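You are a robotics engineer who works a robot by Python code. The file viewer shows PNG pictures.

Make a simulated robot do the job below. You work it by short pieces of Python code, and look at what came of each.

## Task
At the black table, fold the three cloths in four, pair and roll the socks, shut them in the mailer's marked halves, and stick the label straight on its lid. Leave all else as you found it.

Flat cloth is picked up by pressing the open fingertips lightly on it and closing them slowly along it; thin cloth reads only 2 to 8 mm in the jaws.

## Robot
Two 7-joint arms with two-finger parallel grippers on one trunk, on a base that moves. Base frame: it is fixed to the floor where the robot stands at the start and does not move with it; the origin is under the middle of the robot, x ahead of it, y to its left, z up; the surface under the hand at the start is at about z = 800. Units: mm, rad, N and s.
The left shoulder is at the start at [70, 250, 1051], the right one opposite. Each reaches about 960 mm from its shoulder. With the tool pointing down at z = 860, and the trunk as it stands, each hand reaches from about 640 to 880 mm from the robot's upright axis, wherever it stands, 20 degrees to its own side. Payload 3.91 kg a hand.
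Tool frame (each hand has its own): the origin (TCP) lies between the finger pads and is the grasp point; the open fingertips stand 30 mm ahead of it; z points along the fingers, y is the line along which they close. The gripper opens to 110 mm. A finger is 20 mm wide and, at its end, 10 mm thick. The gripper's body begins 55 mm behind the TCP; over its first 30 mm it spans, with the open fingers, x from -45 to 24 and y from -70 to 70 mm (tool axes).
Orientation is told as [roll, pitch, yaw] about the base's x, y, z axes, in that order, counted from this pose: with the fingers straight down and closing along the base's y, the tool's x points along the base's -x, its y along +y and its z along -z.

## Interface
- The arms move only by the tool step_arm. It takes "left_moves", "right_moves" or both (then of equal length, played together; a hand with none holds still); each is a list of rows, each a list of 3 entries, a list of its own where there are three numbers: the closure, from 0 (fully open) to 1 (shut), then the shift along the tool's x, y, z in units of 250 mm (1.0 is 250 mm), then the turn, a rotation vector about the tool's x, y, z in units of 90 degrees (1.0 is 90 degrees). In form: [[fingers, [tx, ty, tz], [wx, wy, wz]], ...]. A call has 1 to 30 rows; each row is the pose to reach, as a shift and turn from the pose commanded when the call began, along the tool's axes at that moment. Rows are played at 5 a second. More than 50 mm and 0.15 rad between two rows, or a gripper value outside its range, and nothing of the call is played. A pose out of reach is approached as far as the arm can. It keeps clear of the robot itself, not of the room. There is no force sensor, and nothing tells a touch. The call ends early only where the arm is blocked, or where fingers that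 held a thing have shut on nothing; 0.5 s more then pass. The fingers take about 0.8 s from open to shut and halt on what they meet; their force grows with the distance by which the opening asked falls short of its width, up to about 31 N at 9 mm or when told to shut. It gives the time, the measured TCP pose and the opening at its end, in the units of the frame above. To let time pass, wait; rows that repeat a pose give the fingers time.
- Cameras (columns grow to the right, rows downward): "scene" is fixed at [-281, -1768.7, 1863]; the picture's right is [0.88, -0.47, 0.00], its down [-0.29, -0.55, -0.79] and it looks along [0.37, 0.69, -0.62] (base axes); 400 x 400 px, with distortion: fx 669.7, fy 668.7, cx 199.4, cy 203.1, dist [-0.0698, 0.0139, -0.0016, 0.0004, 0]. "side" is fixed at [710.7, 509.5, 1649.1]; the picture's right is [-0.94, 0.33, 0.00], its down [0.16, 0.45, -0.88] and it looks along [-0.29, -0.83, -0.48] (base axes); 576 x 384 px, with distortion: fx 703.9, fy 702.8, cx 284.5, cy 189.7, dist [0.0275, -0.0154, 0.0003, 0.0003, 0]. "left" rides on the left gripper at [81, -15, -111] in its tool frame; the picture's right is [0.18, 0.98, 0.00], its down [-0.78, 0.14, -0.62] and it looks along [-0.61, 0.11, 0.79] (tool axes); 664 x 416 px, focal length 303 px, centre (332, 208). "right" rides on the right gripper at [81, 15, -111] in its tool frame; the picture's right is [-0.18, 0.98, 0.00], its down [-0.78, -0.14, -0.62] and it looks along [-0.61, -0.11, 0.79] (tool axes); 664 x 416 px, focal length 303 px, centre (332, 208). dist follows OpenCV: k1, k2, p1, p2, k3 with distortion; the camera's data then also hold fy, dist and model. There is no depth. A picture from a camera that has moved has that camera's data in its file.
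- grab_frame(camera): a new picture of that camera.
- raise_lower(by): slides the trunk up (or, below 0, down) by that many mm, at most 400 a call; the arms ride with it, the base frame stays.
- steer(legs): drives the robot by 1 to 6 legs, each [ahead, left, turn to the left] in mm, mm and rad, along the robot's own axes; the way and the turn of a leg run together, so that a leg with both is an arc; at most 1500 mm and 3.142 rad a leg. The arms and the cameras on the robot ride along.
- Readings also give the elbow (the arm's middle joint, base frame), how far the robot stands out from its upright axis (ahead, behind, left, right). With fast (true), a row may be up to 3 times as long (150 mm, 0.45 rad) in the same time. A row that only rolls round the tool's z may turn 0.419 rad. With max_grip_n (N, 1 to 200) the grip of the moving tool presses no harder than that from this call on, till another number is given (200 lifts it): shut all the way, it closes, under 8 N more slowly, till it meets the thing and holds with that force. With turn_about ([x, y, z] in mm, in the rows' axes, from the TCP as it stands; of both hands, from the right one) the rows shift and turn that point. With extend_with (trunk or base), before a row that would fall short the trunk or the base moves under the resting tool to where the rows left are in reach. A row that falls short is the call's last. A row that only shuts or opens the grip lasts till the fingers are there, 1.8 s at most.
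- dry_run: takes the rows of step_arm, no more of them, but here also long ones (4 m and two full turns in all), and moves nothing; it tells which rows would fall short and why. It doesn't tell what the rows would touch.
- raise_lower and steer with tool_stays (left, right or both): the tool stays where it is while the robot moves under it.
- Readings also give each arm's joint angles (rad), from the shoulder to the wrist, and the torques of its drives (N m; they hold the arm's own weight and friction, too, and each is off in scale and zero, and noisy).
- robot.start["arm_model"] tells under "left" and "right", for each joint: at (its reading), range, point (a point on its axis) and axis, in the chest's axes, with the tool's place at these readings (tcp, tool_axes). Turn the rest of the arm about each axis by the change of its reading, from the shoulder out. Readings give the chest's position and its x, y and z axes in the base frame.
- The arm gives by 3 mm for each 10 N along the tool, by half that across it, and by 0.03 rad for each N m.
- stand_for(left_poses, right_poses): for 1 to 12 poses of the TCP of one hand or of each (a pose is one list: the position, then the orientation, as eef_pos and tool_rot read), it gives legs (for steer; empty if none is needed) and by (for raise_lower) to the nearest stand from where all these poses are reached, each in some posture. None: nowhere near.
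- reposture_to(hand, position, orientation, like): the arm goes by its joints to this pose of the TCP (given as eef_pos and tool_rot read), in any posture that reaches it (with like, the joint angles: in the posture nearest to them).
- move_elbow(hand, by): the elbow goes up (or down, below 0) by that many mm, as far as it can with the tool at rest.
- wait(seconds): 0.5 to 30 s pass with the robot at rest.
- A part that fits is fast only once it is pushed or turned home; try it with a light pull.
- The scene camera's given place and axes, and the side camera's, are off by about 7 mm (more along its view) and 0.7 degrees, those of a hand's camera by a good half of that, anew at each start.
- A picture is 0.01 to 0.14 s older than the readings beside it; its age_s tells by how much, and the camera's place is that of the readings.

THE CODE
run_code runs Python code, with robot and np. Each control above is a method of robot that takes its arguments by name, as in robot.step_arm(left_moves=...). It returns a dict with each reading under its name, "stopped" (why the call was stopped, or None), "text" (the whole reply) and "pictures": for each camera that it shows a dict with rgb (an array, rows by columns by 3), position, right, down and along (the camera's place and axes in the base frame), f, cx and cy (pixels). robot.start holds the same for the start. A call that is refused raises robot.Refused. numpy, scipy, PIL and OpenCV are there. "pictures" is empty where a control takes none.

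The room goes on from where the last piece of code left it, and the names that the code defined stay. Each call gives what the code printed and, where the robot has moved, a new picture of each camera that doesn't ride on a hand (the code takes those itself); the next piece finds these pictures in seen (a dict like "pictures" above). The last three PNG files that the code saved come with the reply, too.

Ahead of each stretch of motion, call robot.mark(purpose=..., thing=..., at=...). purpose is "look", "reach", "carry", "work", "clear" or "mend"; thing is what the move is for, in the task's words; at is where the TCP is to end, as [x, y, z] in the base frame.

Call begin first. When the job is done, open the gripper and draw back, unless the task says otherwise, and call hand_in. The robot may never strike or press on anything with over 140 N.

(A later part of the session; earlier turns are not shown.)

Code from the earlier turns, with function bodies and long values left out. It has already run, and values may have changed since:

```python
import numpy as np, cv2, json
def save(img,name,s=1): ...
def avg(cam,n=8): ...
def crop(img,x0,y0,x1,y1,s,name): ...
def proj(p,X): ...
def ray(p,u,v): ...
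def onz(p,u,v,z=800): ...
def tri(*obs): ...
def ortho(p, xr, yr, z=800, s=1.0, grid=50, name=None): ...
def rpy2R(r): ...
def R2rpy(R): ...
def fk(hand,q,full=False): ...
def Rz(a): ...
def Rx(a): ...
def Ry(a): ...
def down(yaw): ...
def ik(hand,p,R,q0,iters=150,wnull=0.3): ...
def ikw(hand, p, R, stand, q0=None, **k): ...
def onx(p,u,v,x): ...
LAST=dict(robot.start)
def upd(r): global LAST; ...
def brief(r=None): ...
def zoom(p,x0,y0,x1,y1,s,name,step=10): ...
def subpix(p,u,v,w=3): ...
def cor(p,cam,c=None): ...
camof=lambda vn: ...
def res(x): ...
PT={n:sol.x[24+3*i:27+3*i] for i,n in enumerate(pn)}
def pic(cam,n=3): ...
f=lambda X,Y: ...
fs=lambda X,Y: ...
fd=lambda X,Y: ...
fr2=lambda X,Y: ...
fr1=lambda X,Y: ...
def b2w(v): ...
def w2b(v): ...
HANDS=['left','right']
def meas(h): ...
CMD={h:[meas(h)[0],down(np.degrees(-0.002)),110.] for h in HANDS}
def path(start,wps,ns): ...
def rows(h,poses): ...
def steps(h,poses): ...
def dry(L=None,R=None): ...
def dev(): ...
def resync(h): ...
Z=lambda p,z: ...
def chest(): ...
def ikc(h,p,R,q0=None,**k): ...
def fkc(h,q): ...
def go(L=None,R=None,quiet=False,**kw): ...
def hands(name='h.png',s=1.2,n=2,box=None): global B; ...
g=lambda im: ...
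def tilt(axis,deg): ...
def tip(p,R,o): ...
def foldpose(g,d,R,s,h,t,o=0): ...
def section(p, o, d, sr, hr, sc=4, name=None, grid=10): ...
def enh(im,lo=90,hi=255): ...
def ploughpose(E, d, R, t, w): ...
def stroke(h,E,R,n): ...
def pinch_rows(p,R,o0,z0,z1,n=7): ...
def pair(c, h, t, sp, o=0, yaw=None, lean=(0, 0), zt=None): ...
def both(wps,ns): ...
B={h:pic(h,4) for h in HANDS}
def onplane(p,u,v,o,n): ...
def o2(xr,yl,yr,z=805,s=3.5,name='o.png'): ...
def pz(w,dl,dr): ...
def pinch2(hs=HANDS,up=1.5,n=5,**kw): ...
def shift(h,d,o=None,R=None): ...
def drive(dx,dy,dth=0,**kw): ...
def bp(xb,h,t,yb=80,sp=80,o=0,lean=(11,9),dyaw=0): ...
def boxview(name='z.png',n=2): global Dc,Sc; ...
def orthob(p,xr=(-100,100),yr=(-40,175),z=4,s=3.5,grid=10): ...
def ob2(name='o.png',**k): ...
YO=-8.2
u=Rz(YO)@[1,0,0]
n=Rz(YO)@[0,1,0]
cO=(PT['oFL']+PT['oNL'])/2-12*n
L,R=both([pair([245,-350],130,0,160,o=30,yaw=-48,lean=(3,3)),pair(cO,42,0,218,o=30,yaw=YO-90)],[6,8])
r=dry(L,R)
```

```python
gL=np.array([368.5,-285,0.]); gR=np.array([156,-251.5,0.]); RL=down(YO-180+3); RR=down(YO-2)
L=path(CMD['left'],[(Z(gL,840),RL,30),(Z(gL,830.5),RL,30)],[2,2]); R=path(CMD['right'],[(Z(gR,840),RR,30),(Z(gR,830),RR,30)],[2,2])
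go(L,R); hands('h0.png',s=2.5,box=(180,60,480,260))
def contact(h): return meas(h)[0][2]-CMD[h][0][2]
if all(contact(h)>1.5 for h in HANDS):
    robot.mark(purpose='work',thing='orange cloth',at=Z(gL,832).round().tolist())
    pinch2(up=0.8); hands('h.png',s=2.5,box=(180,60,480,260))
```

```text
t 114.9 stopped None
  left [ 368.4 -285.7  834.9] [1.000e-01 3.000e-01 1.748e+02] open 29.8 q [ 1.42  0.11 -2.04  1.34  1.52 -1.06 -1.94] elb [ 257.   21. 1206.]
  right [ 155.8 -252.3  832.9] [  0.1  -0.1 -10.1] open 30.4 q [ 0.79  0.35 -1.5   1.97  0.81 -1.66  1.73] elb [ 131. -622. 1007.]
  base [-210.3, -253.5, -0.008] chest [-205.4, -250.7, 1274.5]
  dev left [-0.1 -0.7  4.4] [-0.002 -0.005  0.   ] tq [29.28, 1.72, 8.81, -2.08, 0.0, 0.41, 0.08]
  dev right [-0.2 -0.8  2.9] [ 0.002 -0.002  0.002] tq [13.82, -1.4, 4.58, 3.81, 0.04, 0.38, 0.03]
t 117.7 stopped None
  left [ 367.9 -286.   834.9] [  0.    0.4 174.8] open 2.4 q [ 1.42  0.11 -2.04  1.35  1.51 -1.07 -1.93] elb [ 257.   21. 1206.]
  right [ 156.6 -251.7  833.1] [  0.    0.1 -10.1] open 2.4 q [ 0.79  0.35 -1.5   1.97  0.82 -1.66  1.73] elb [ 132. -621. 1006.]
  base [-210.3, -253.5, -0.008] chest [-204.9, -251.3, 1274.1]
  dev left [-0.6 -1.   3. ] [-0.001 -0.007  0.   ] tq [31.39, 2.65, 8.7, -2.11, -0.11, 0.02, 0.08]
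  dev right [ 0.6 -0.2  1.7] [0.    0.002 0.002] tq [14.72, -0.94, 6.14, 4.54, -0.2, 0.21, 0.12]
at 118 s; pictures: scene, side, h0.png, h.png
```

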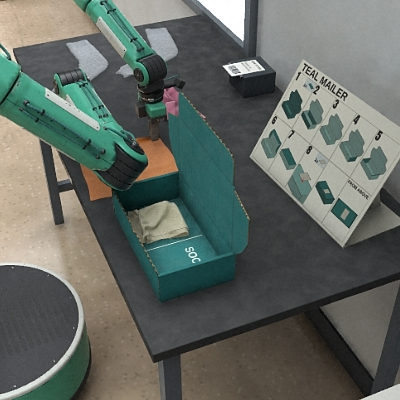

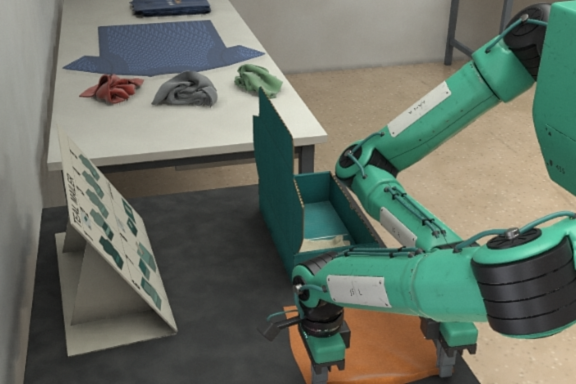

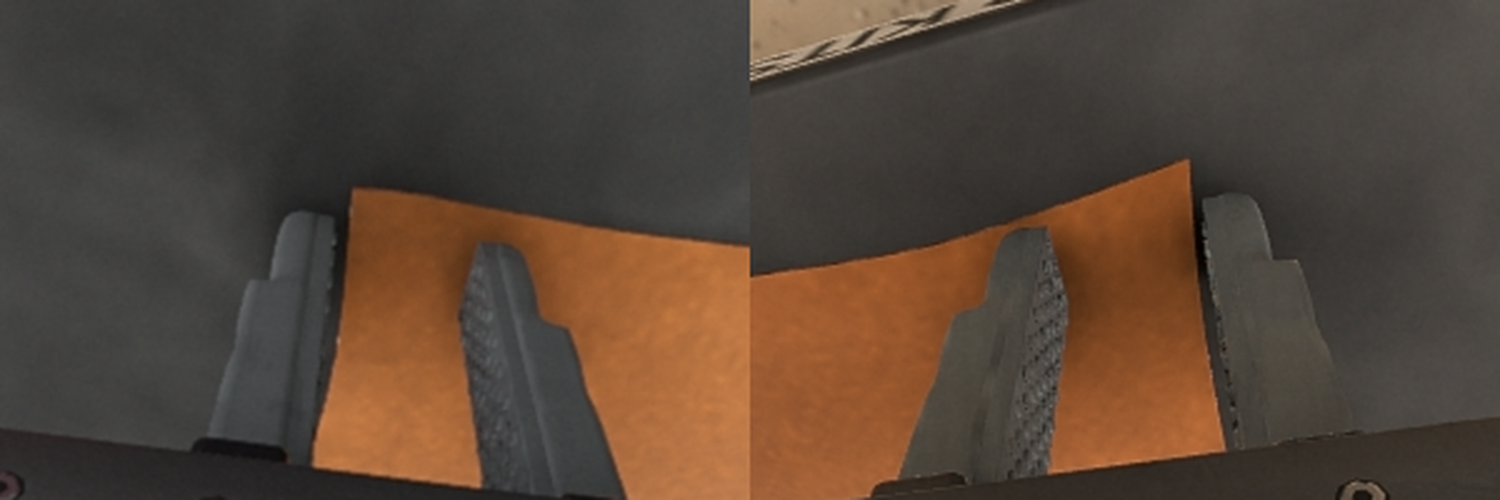

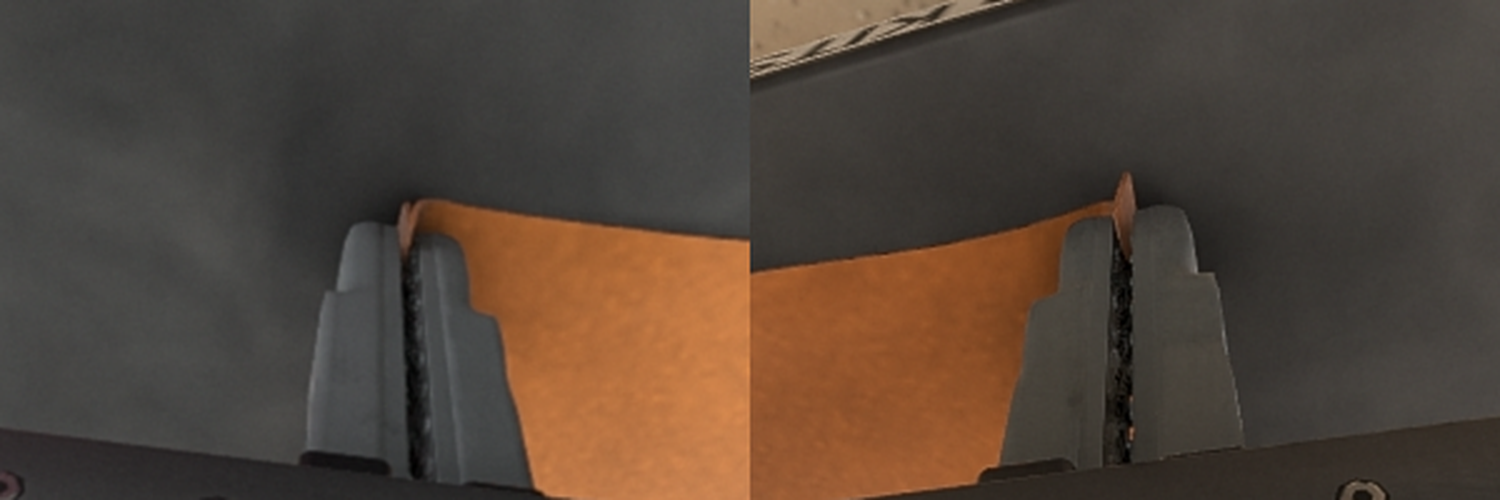

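```python
cO=(gL+gR)/2; SPO=np.linalg.norm(gL-gR); YO=np.degrees(np.arctan2(*(gL-gR)[[1,0]])); print(SPO,YO)
u=Rz(YO)@[1,0,0]; n=Rz(YO)@[0,1,0]; dn=np.array([0.10,0.995,0]); cD=cO+190*dn
robot.mark(purpose='work',thing='orange cloth',at=Z(cD+109*u-100*n,920).round().tolist())
def op(c,h,t,o=0,sp=None): return pair(c,h,-t,sp or SPO,o=o,yaw=YO-90)
L,R=both([op(cO+22*dn,14,0),op(cD-25*dn,16,0),op(cD,26,0),op(cD-42*n,66,6),op(cD-100*n,86,12)],[2,6,2,3,3])
r=dry(L,R); print(L[-1][1][:,2])
if 'every row' in r['text']:
    go(L,R); hands('h0.png')
    a=ortho(B['left'],(280,450),(-380,-160),z=804,s=3.6,grid=10); b=ortho(B['right'],(100,270),(-350,-130),z=804,s=3.6,grid=10); save(np.hstack([a,b]),'o.png')
```

```text
215.12438262549412 -8.958780365887764
L 16 (np.float64(27.9), np.float64(0.035))
R 16 (np.float64(27.9), np.float64(0.035))
every row is in reach
[ 0.03237681  0.2053753  -0.9781476 ]
t 122.0 stopped None
  left [ 370.4 -201.3  921.3] [-11.8   0.2 170.9] open 2.4 q [ 1.62  0.23 -2.07  1.57  1.53 -1.27 -1.95] elb [ 257.   71. 1283.]
  right [ 158.9 -168.4  919.9] [12.  -0.1 -9. ] open 2.4 q [ 0.84  0.2  -1.38  2.02  0.86 -1.66  1.78] elb [ 155. -565. 1010.]
  base [-210.3, -253.5, -0.008] chest [-203.5, -250.5, 1272.2]
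  dev left [-0.6 -0.4  1. ] [-0.004 -0.002 -0.002] tq [35.08, 2.22, 11.96, -2.64, -0.08, -0.18, 0.07]
  dev right [ 0.4 -1.  -0.4] [-0.001 -0.002 -0.001] tq [16.48, -3.72, 7.45, 5.51, -0.1, 0.28, 0.11]
at 122 s; pictures: scene, side, h0.png, o.png
```

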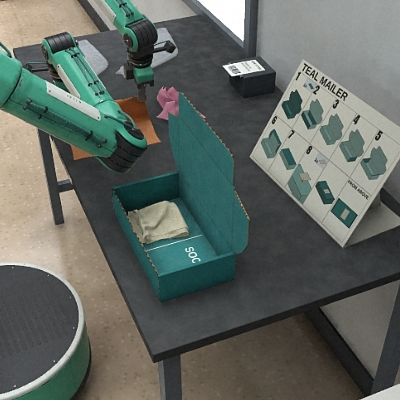

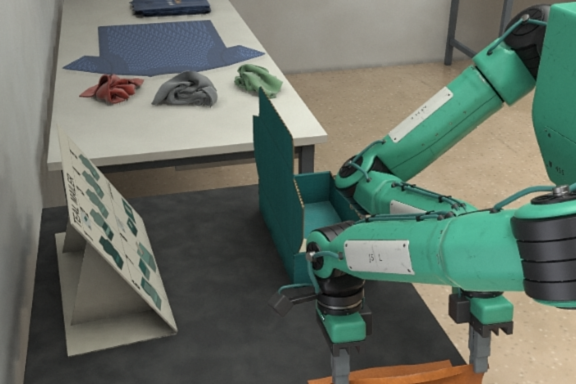

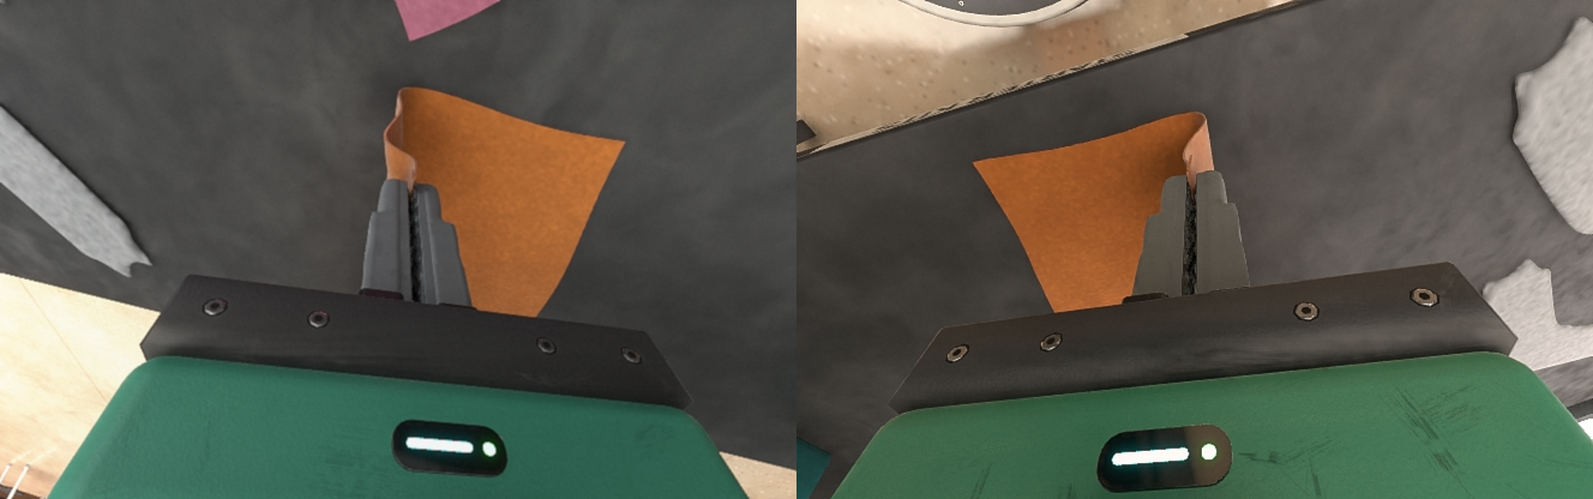

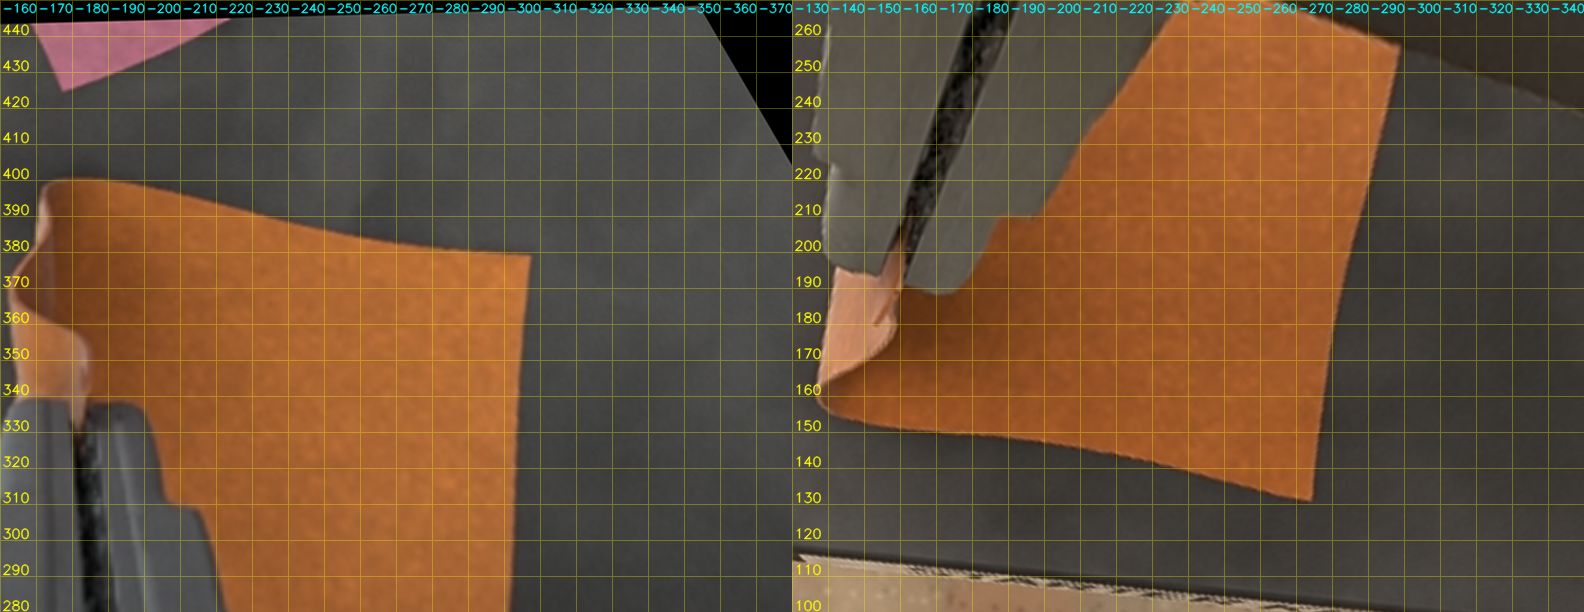

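```python
YO=-7.5; u=Rz(YO)@[1,0,0]; n=Rz(YO)@[0,1,0]; cE=np.array([257.4,-269,0.]); SPO=216
robot.mark(purpose='work',thing='orange cloth',at=Z(cE+108*u-12*n,845).round().tolist())
L,R=both([op(cE+42*n,58,19),pz(op(cE,12,25),0,-1.5)],[3,4])
r=dry(L,R)
if 'every row' in r['text']:
    go(L,R); hands('h0.png')
    def oo(name='o.png'):
        a=ortho(B['left'],(270,440),(-340,-120),z=805,s=3.6,grid=10); b=ortho(B['right'],(100,270),(-320,-100),z=805,s=3.6,grid=10); save(np.hstack([a,b]),name)
    oo()
```

```text
L 7 (np.float64(20.6), np.float64(0.042))
R 7 (np.float64(22.8), np.float64(0.042))
every row is in reach
t 124.6 stopped None
  left [ 362.2 -296.4  845. ] [-25.1   0.3 172.6] open 2.4 q [ 1.44 -0.13 -2.13  1.18  1.5  -1.43 -1.88] elb [ 252.  -74. 1212.]
  right [ 148.6 -268.3  842.5] [24.9 -0.1 -7.5] open 2.6 q [ 0.64  0.6  -1.38  2.14  0.74 -1.22  1.55] elb [  66. -710. 1002.]
  base [-210.3, -253.6, -0.008] chest [-203.9, -252.0, 1273.3]
  dev left [-0.6 -0.7  0.8] [ 0.001 -0.005  0.001] tq [36.33, 1.19, 10.26, -2.88, -0.31, -0.22, 0.1]
  dev right [-0.1 -0.8 -0.2] [-0.001 -0.001 -0.   ] tq [13.15, 1.28, 5.39, 6.61, 0.11, 0.35, 0.15]
at 125 s; pictures: scene, side, h0.png, o.png
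```

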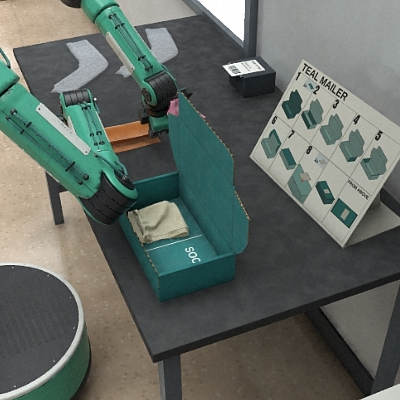

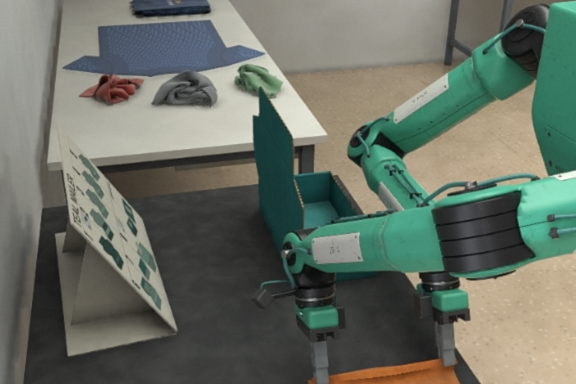

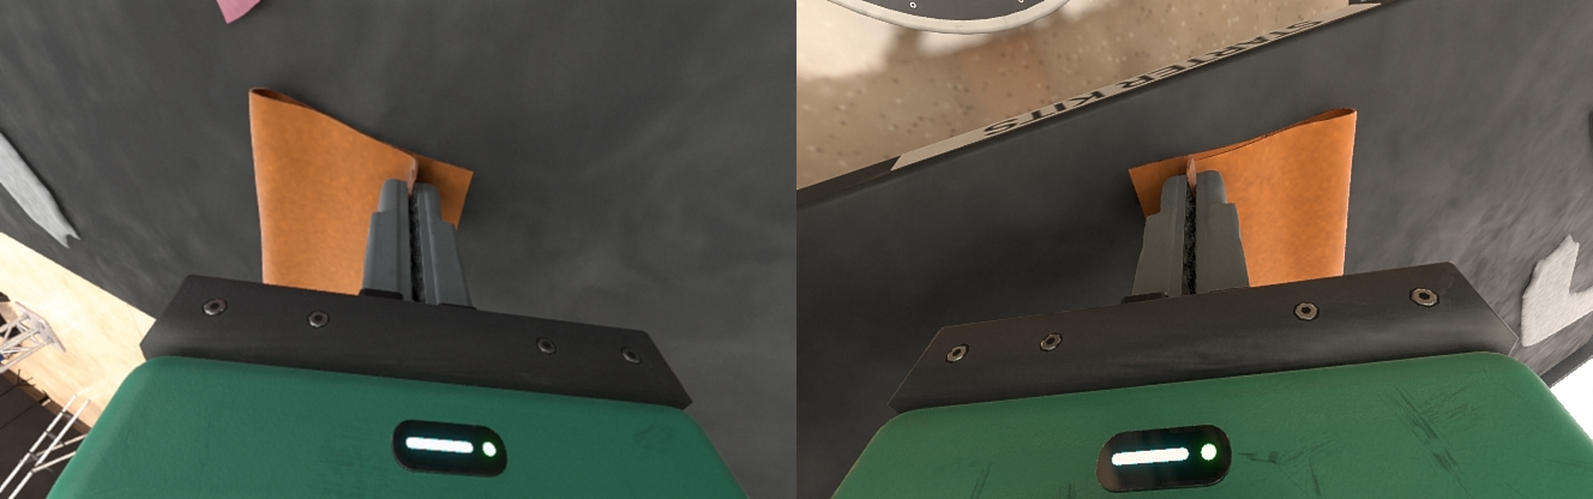

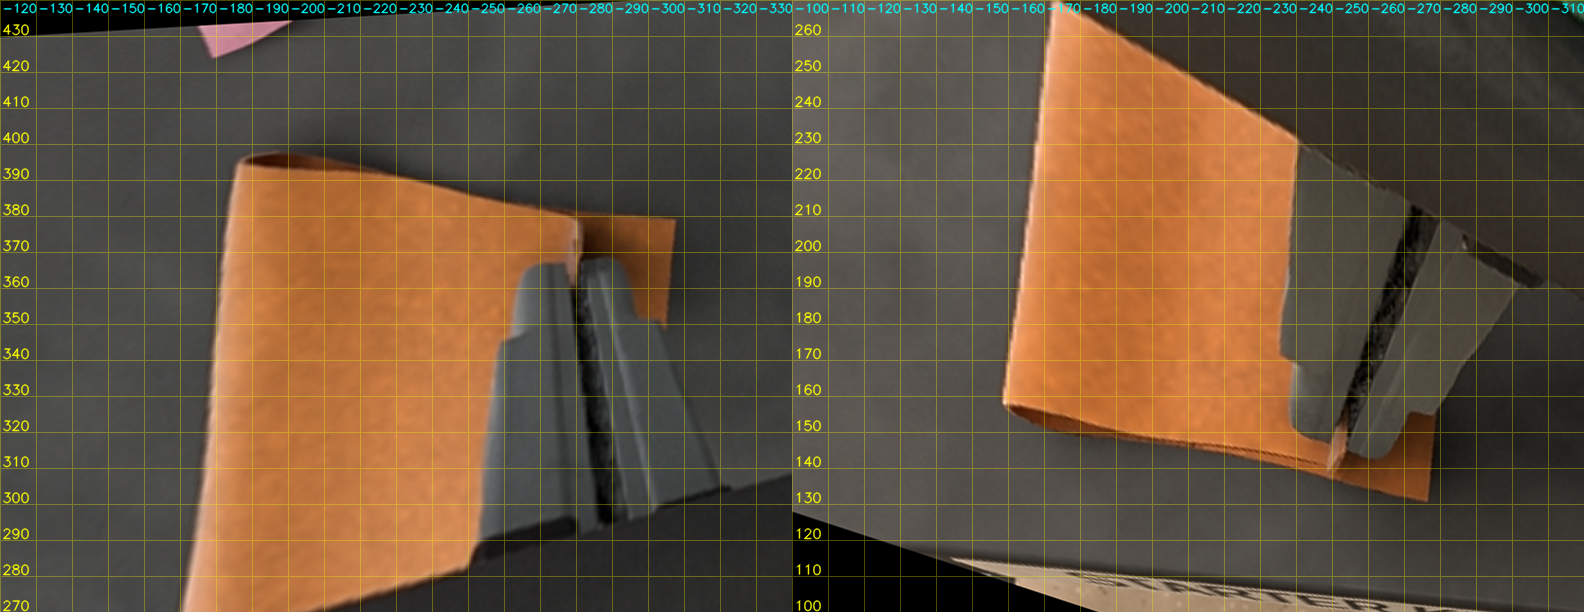

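```python
d=-n
def release_stroke(c,d,u,sp,Rl,Rr,dz=(0,-1.5),back=15,fwd=34):
    out=[]
    for h,sg,Rv,z in (('left',1,Rl,dz[0]),('right',-1,Rr,dz[1])):
        g=c+sg*sp/2*u
        w=[ploughpose(Z(g,822+z)-11*d,d,Rv,-25,24),ploughpose(Z(g,812.5+z)-back*d,d,Rv,12,46),ploughpose(Z(g,810.5+z)+0.5*fwd*d,d,Rv,12,46),ploughpose(Z(g,809.5+z)+fwd*d,d,Rv,10,46),ploughpose(Z(g,860)+(fwd+4)*d,d,Rv,0,36)]
        out.append(path(CMD[h],w,[2,5,3,2,3]))
    return out
L,R=release_stroke(cE,d,u,SPO,down(YO-180),down(YO))
r=dry(L,R)
if 'every row' in r['text']:
    go(L[:7],R[:7]); hands('h0.png',s=2.5,box=(180,60,480,260))
```

```text
L 15 (np.float64(23.5), np.float64(0.129))
R 15 (np.float64(24.3), np.float64(0.129))
every row is in reach
t 126.7 stopped None
  left [ 363.3 -284.3  847.5] [ 12.1   0.3 172.4] open 45.6 q [ 1.37  0.24 -1.93  1.44  1.51 -0.96 -2.04] elb [ 248.   72. 1189.]
  right [ 149.5 -256.4  845. ] [-12.   -0.1  -7.5] open 45.7 q [ 0.86  0.26 -1.55  1.93  0.9  -1.85  1.76] elb [ 156. -587. 1018.]
  base [-210.3, -253.6, -0.008] chest [-203.9, -251.2, 1272.5]
  dev left [-1.   0.   0.9] [-0.002 -0.005 -0.002] tq [34.32, 1.17, 12.25, -1.31, 0.13, 0.27, 0.05]
  dev right [-0.7 -0.2 -0.1] [ 0.    -0.002 -0.   ] tq [16.18, -2.28, 7.19, 5.36, -0.04, -0.12, 0.06]
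at 127 s; pictures: scene, side, h0.png
```

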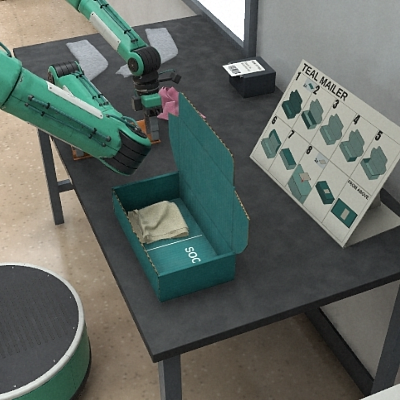

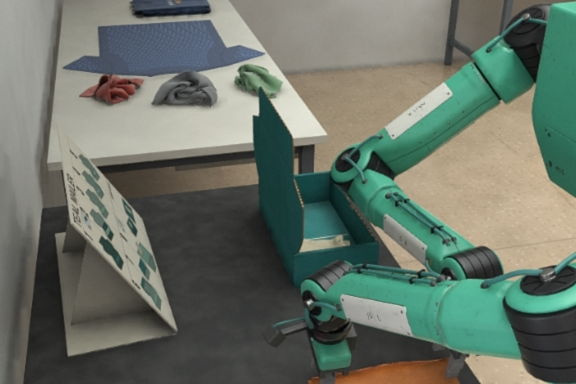

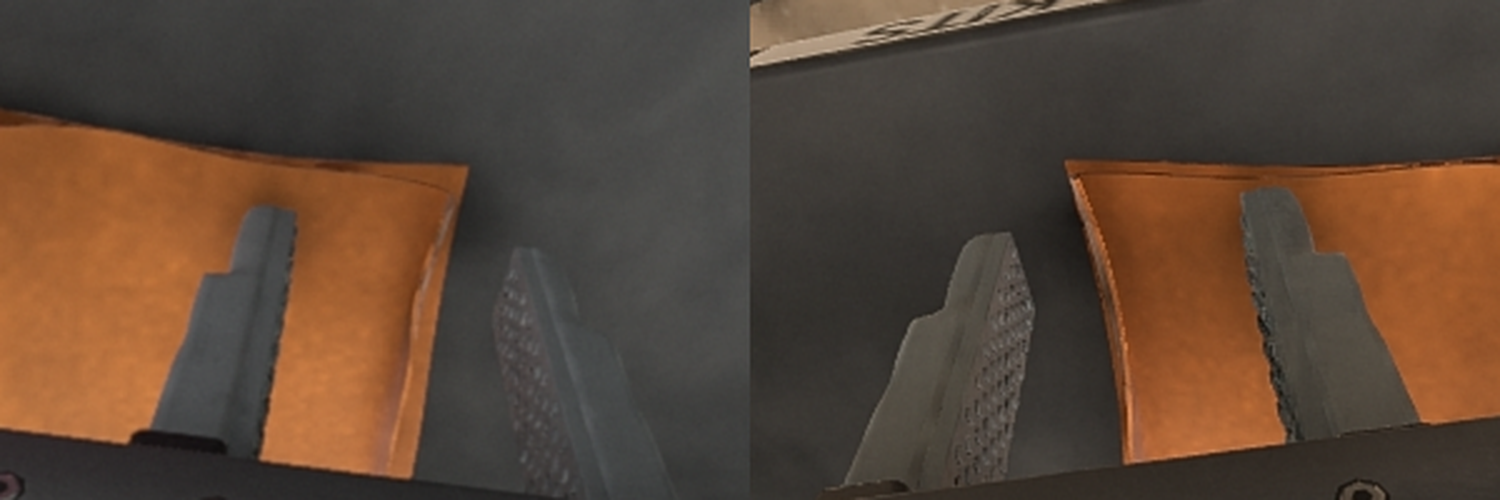

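```python
go(L[7:],R[7:]); hands('h0.png'); oo()
```

```text
t 128.8 stopped None
  left [ 356.3 -338.6  890.5] [  0.2   0.3 172.5] open 36.0 q [ 1.47  0.04 -1.95  1.37  1.54 -1.17 -1.91] elb [ 261.   -8. 1226.]
  right [ 142.2 -310.5  889.8] [ 0.  -0.1 -7.3] open 35.5 q [ 0.93  0.51 -1.53  2.19  0.95 -1.67  1.77] elb [ 147. -679. 1059.]
  base [-210.4, -253.5, -0.008] chest [-203.9, -251.7, 1272.4]
  dev left [-0.9  0.   0.5] [-0.004 -0.005  0.   ] tq [34.52, 1.24, 12.54, -1.75, 0.03, 0.13, 0.11]
  dev right [-0.8 -0.1 -0.2] [-0.    -0.001  0.004] tq [16.21, 0.12, 6.93, 4.35, 0.03, -0.15, 0.04]
at 129 s; pictures: scene, side, h0.png, o.png
```

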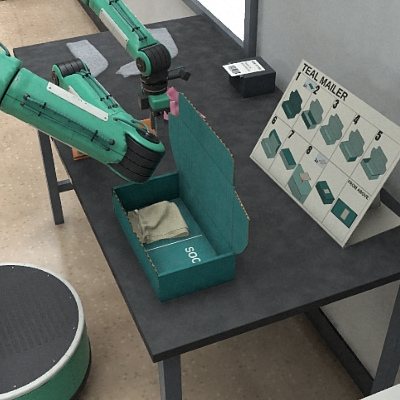

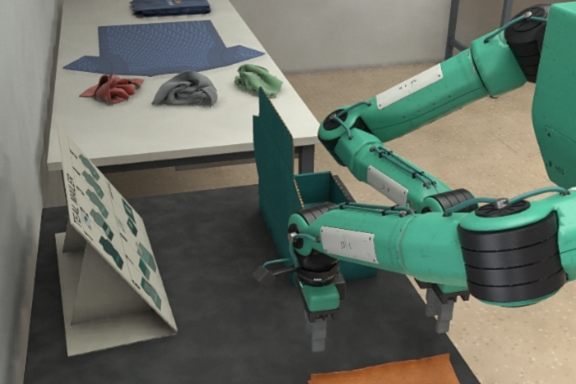

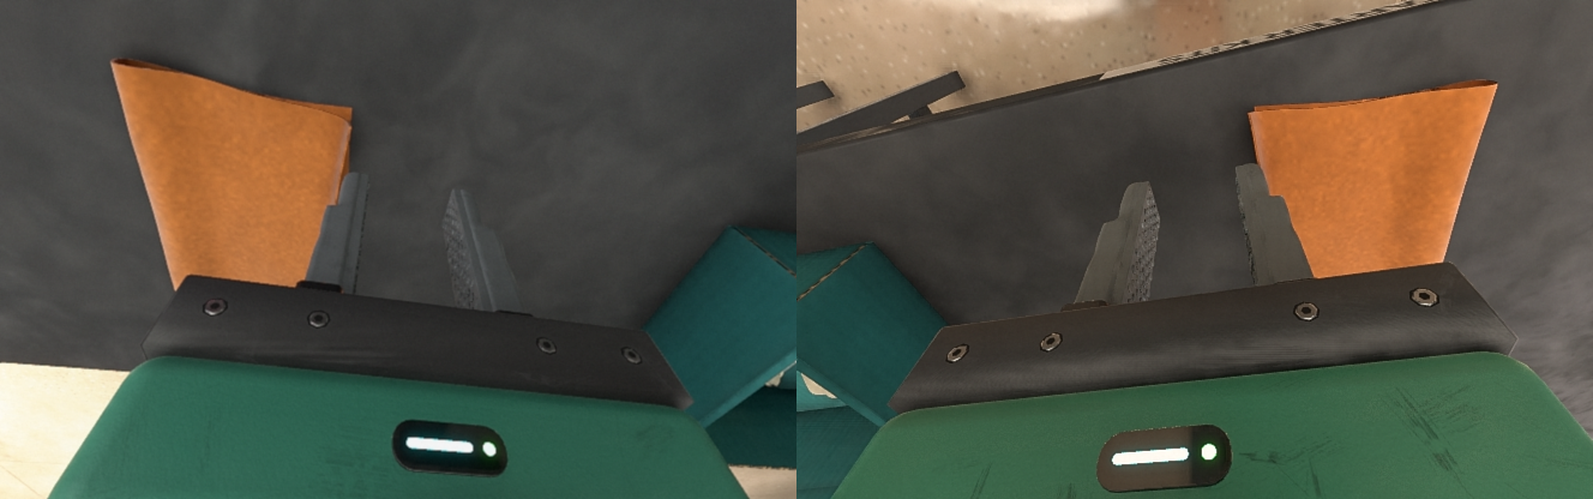

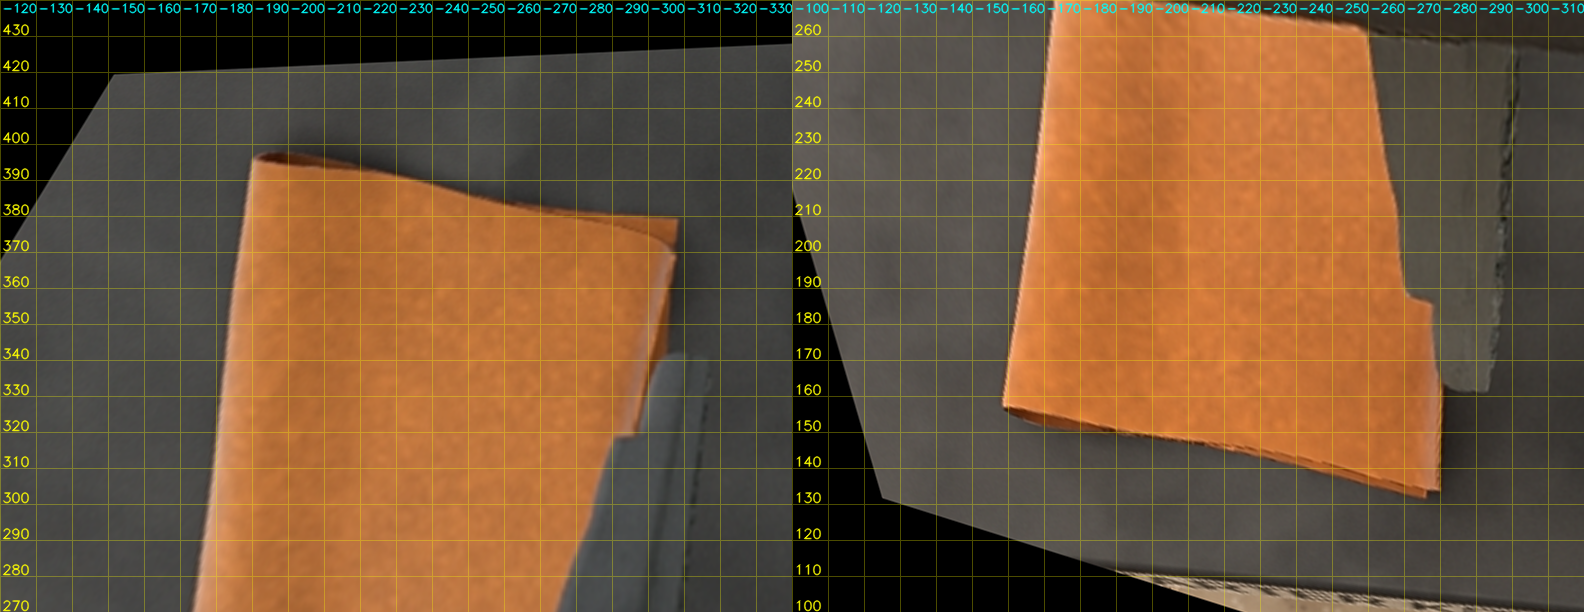

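```python
cP=np.array([155,-222,0.]); YP=-11; SP=82; LN=(12,7)
robot.mark(purpose='reach',thing='orange cloth',at=[147,-262,833])
L,R=both([pair([205,-265],70,0,150,o=32,yaw=-54,lean=(6,3)),pair(cP,35,0,SP,o=30,yaw=YP,lean=LN)],[6,6])
r=dry(L,R)
if 'every row' in r['text']:
    go(L,R); hands('h0.png'); o2((110,240),(-300,-140),(-300,-140),s=4.8)
```

```text
L 12 (np.float64(29.7), np.float64(0.128))
R 12 (np.float64(14.5), np.float64(0.127))
every row is in reach
t 132.5 stopped None
  left [ 162.7 -176.2  869.1] [   0.2  -11.9 -101. ] open 30.1 q [ 1.35  0.6  -2.01  2.17  1.08 -1.02 -0.06] elb [ 195.  207. 1189.]
  right [ 146.3 -266.1  869.8] [ 0.1 -7.  79. ] open 29.6 q [ 1.13  0.43 -1.78  2.13  0.96 -1.35  0.39] elb [ 192. -652. 1109.]
  base [-210.3, -253.5, -0.008] chest [-204.1, -250.3, 1272.2]
  dev left [-1.3 -0.6 -0.2] [ 0.001 -0.003  0.001] tq [26.09, 4.39, 10.58, 1.51, -0.05, 0.51, 0.08]
  dev right [-0.2 -0.3  0. ] [0.001 0.002 0.   ] tq [17.31, -0.28, 7.43, 4.25, -0.1, 0.09, 0.19]
at 132 s; pictures: scene, side, h0.png, o.png
```

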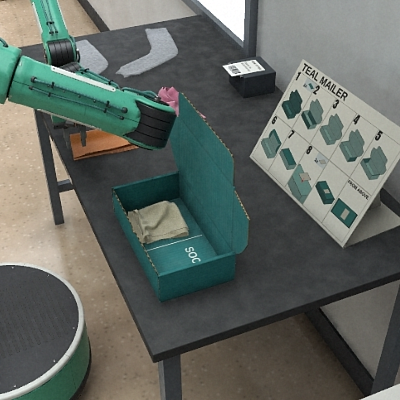

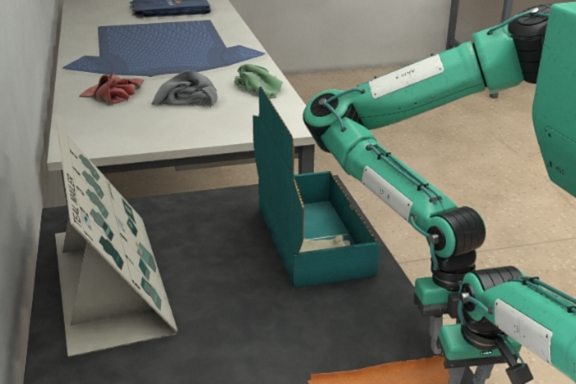

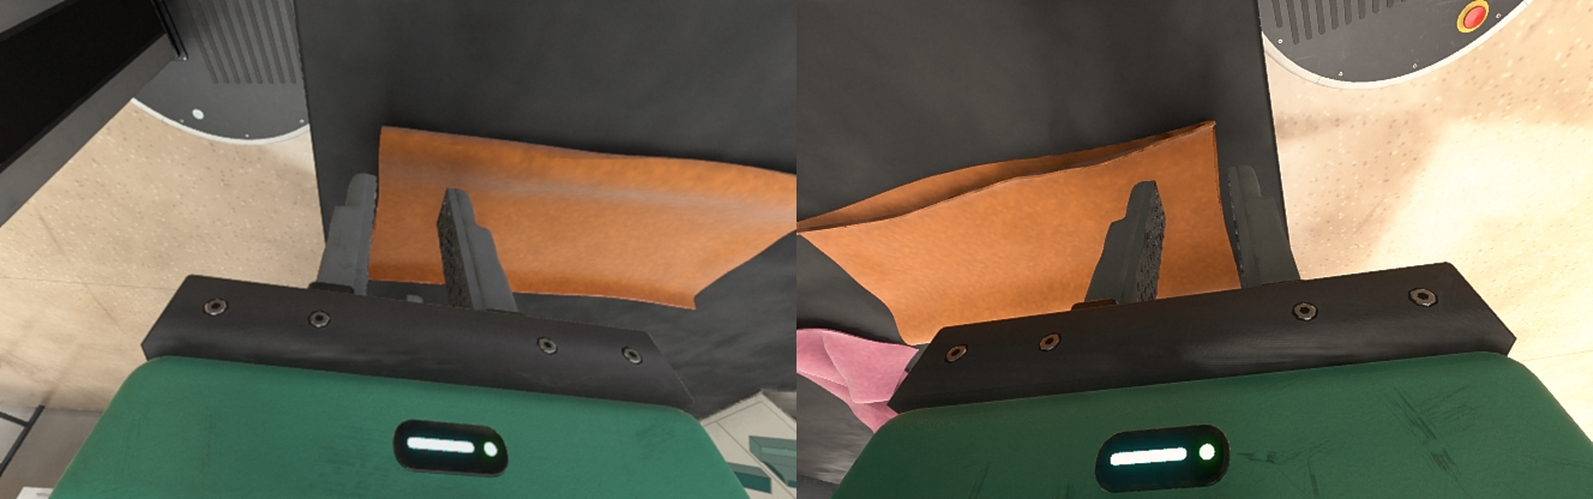

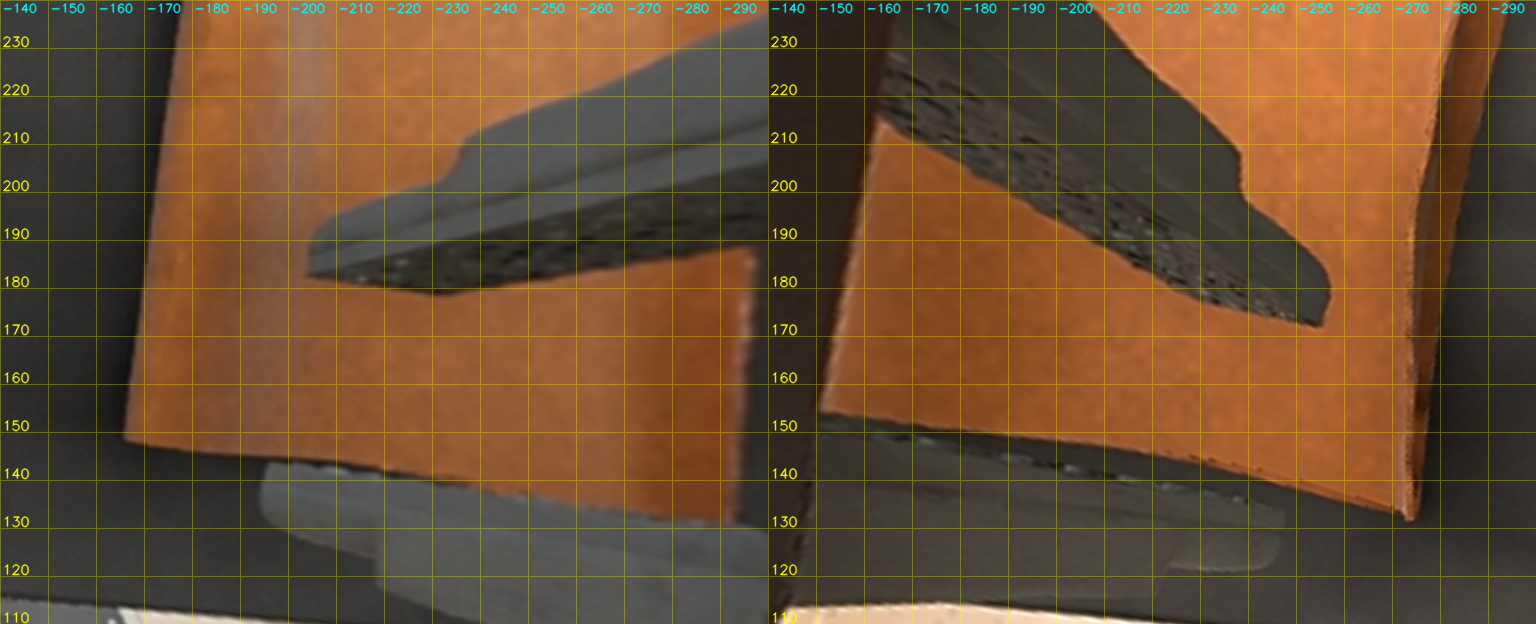

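```python
gL=np.array([158,-182.5,0.]); gR=np.array([149.3,-259,0.]); cP=(gL+gR)/2; SP=np.linalg.norm(gL-gR); YP=np.degrees(np.arctan2(*(gL-gR)[[1,0]]))-90; LN=(14,7); print(SP,YP)
def pinchpair(h,o):
    a,b=pz(pair(cP,h,0,SP,o=o,yaw=YP,lean=LN),2.2,0)
    return a,(b[0],Rz(-4)@b[1],b[2])
L,R=both([pinchpair(8,30),pinchpair(-4,30)],[3,2])
r=dry(L,R)
if 'every row' in r['text']:
    go(L,R); hands('h0.png',s=2.5,box=(180,60,480,260))
    if all(contact(h)>1.5 for h in HANDS):
        robot.mark(purpose='work',thing='orange cloth',at=Z(gR,856).round().tolist())
        pinch2(up=0.8)
        if all(1<LAST[h+'_opening']<8 for h in HANDS):
            go(path(CMD['left'],[shift('left',[3,0,24])],[2]),path(CMD['right'],[shift('right',[3,0,24])],[2]))
        hands('h.png',s=2.5,box=(180,60,480,260))
```

```text
76.99311657544459 -6.488115116510528
L 5 (np.float64(9.6), np.float64(0.029))
R 5 (np.float64(10.4), np.float64(0.003))
every row is in reach
t 133.8 stopped None
  left [ 158. -177.  836.] [  0.6 -14.1 -96.7] open 30.1 q [ 1.27  0.61 -2.03  2.13  0.98 -0.96  0.02] elb [ 186.  210. 1165.]
  right [ 148.5 -262.4  834.9] [-0.3 -6.9 79.5] open 29.6 q [ 1.08  0.41 -1.82  2.05  0.91 -1.31  0.36] elb [ 186. -646. 1092.]
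  base [-210.3, -253.6, -0.008] chest [-205.8, -250.8, 1273.2]
  dev left [-0.8 -1.7  3.7] [-0.003 -0.01  -0.001] tq [22.05, 6.67, 6.89, 0.69, 0.09, -0.3, 0.1]
  dev right [-0.4  0.2  4.1] [-0.003 -0.004 -0.   ] tq [14.16, 0.7, 4.07, 2.17, 0.07, -0.01, 0.22]
t 136.2 stopped None
  left [ 158.5 -176.5  836. ] [  0.3 -13.9 -96.3] open 2.6 q [ 1.27  0.61 -2.03  2.13  0.98 -0.96  0.02] elb [ 186.  210. 1164.]
  right [ 149.6 -262.   835.1] [-0.1 -7.3 79.6] open 2.4 q [ 1.08  0.42 -1.81  2.06  0.91 -1.3   0.35] elb [ 185. -648. 1092.]
  base [-210.3, -253.5, -0.008] chest [-205.0, -250.1, 1272.7]
  dev left [-0.3 -1.2  2.3] [ 0.001 -0.005  0.004] tq [22.89, 4.71, 6.92, 1.03, 0.35, -0.22, 0.14]
  dev right [0.7 0.6 2.9] [ 0.004 -0.003  0.001] tq [14.55, 0.94, 5.03, 3.12, 0.38, -0.34, 0.08]
t 137.1 stopped None
  left [ 160.3 -176.   858.2] [  0.  -13.9 -96.2] open 2.4 q [ 1.31  0.62 -2.01  2.16  1.03 -0.99  0.02] elb [ 187.  214. 1178.]
  right [ 151.3 -262.2  856.4] [ 0.2 -7.3 79.6] open 2.4 q [ 1.12  0.42 -1.8   2.09  0.96 -1.32  0.37] elb [ 192. -649. 1105.]
  base [-210.4, -253.6, -0.008] chest [-204.6, -250.2, 1272.6]
  dev left [-1.5 -0.7  0.5] [ 0.001 -0.     0.005] tq [25.15, 4.69, 10.23, 1.32, 0.14, 0.01, 0.08]
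  dev right [-0.6  0.4  0.2] [0.005 0.002 0.002] tq [17.86, -0.01, 6.92, 4.06, 0.12, -0.27, 0.06]
at 137 s; pictures: scene, side, h0.png, h.png
```

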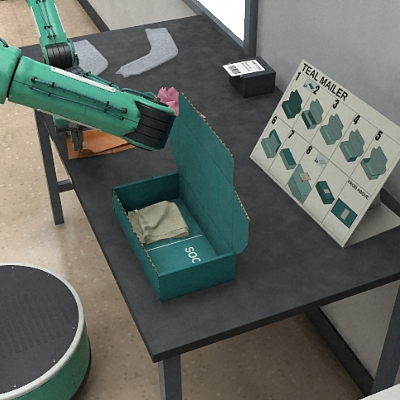

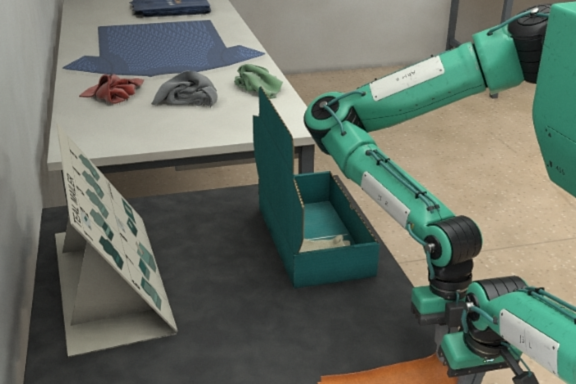

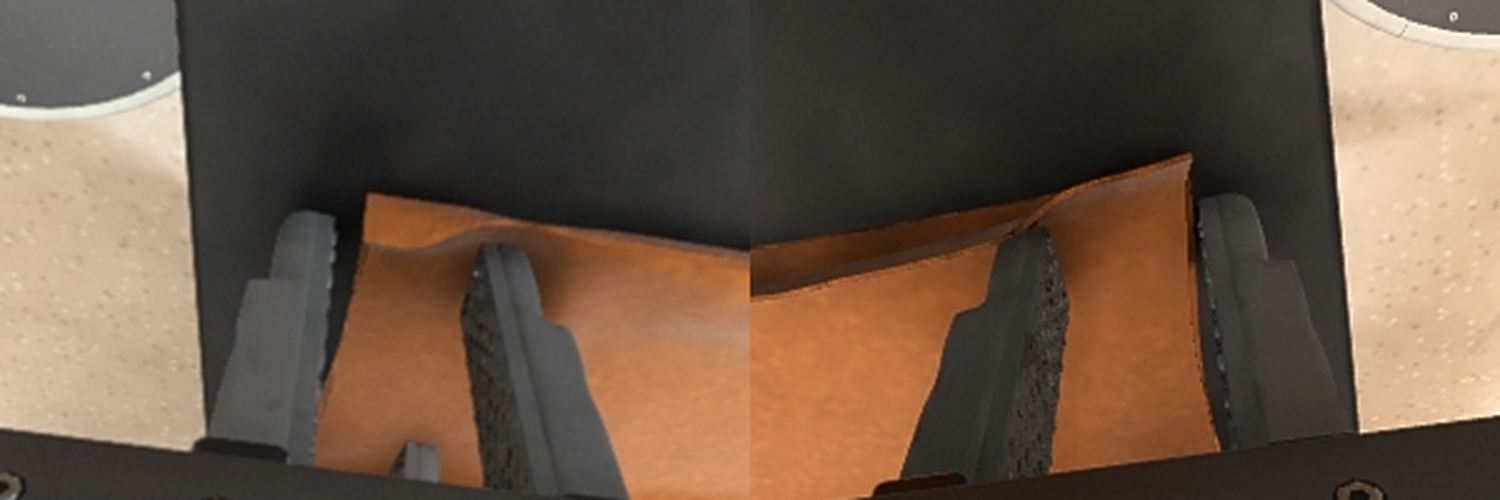

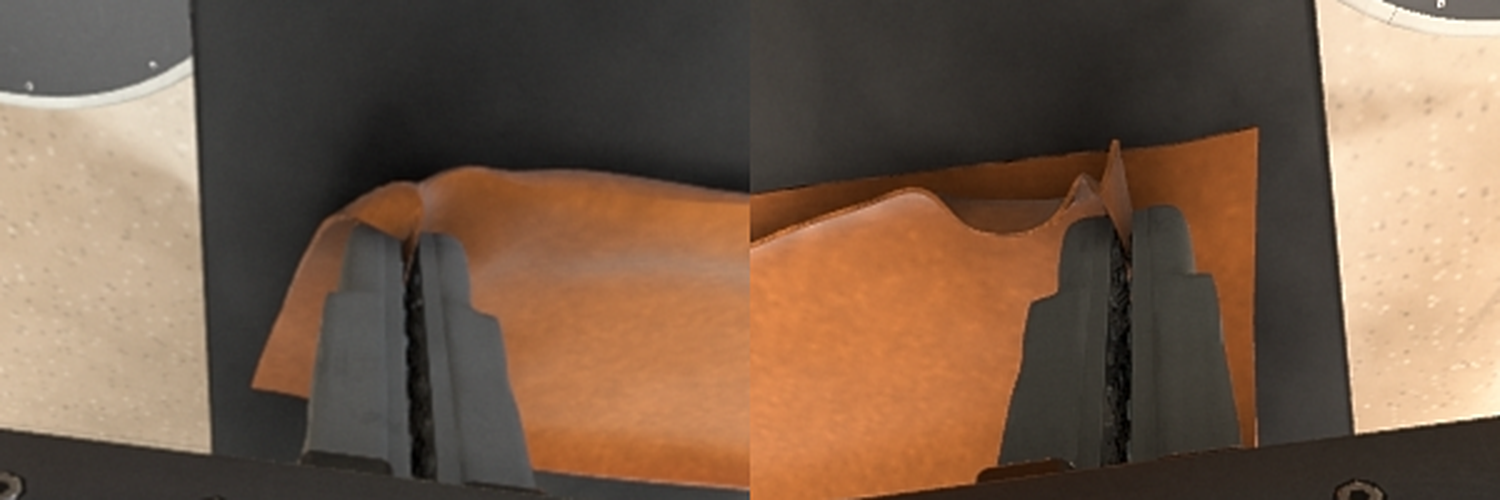

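```python
o2((90,220),(-300,-140),(-300,-140),s=4.8,z=804); hands('h0.png')
```

```text
at 137 s; pictures: o.png, h0.png
```

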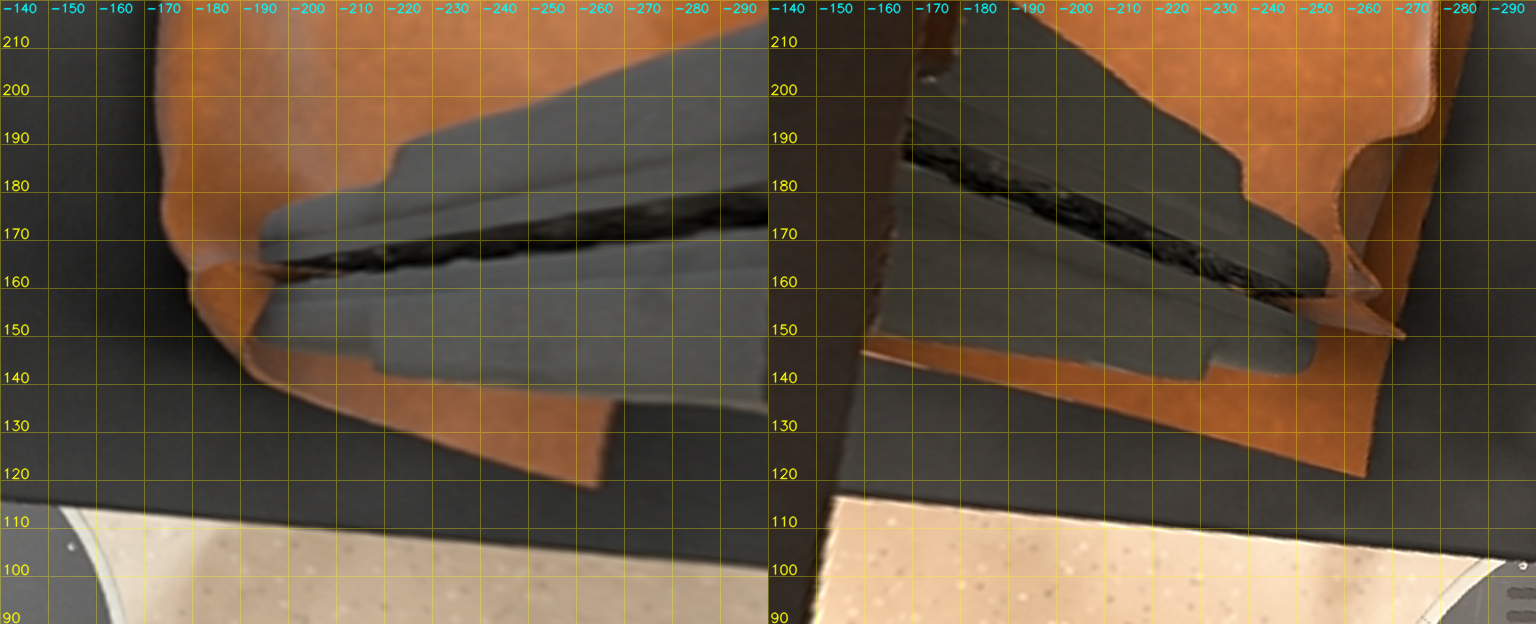

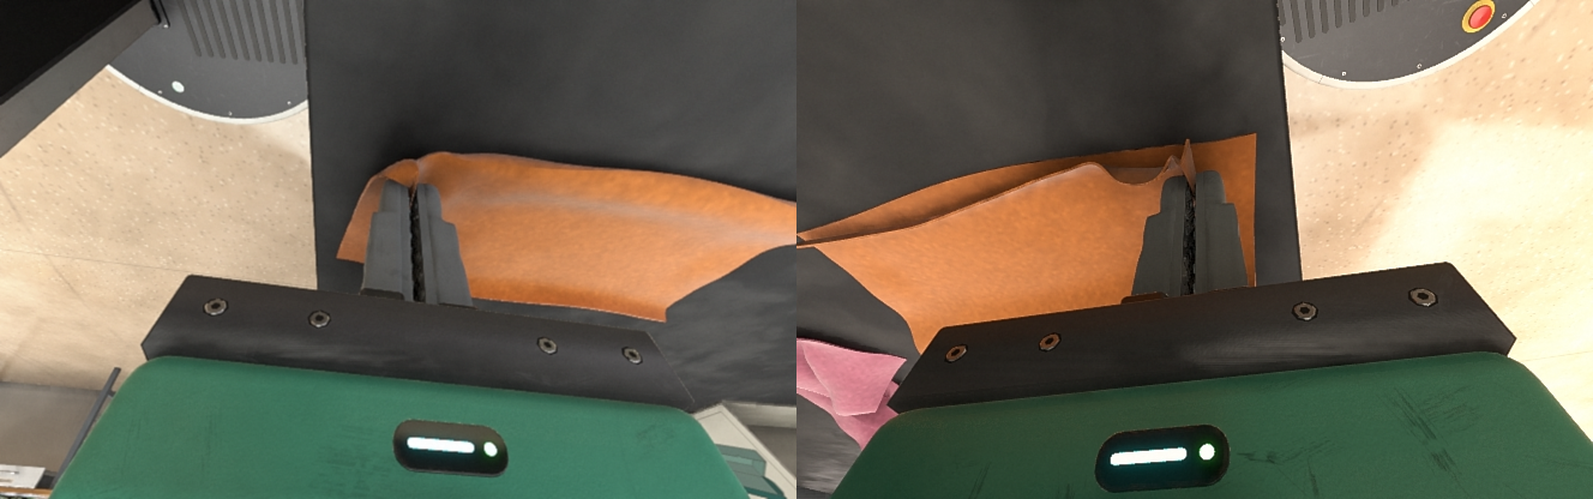

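```python
robot.mark(purpose='mend',thing='orange cloth',at=[135,-259,833])
e1=Rz(-9)@[1,0,0]; e2=Rz(-9)@[0,1,0]
def pinchpair(c,h,o,t=0):
    a,b=pz(pair(c,h,t,SP,o=o,yaw=YP,lean=LN),2.2,0)
    return (a[0],Rz(-2)@a[1],a[2]),(b[0],Rz(-5)@b[1],b[2])
cP2=cP-14*e1+1.5*e2
L,R=both([pinchpair(cP+1*e1,4,0,1.5),pinchpair(cP2,4,33,2.5),pinchpair(cP2,-3.5,33,2.5)],[2,4,2])
r=dry(L,R)
if 'every row' in r['text']:
    go(L,R); hands('h0.png',s=2.5,box=(180,60,480,260))
```

```text
L 8 (np.float64(11.7), np.float64(0.022))
R 8 (np.float64(11.7), np.float64(0.016))
every row is in reach
t 139.2 stopped None
  left [ 143.4 -172.   834.7] [  3.1 -13.8 -99.2] open 33.5 q [ 1.24  0.62 -2.04  2.17  0.87 -0.98  0.04] elb [ 179.  216. 1157.]
  right [ 133.3 -258.1  834.3] [-2.8 -6.9 78.8] open 32.6 q [ 1.06  0.39 -1.84  2.09  0.83 -1.35  0.45] elb [ 185. -638. 1085.]
  base [-210.3, -253.5, -0.008] chest [-205.4, -250.1, 1273.0]
  dev left [-0.6 -0.5  1.9] [ 0.002 -0.009  0.001] tq [21.64, 5.66, 7.61, 1.46, 0.17, 0.09, 0.11]
  dev right [-0.7  0.7  3.1] [-0.003 -0.005 -0.001] tq [14.94, -0.46, 5.12, 3.06, 0.01, -0.04, 0.17]
at 139 s; pictures: scene, side, h0.png
```

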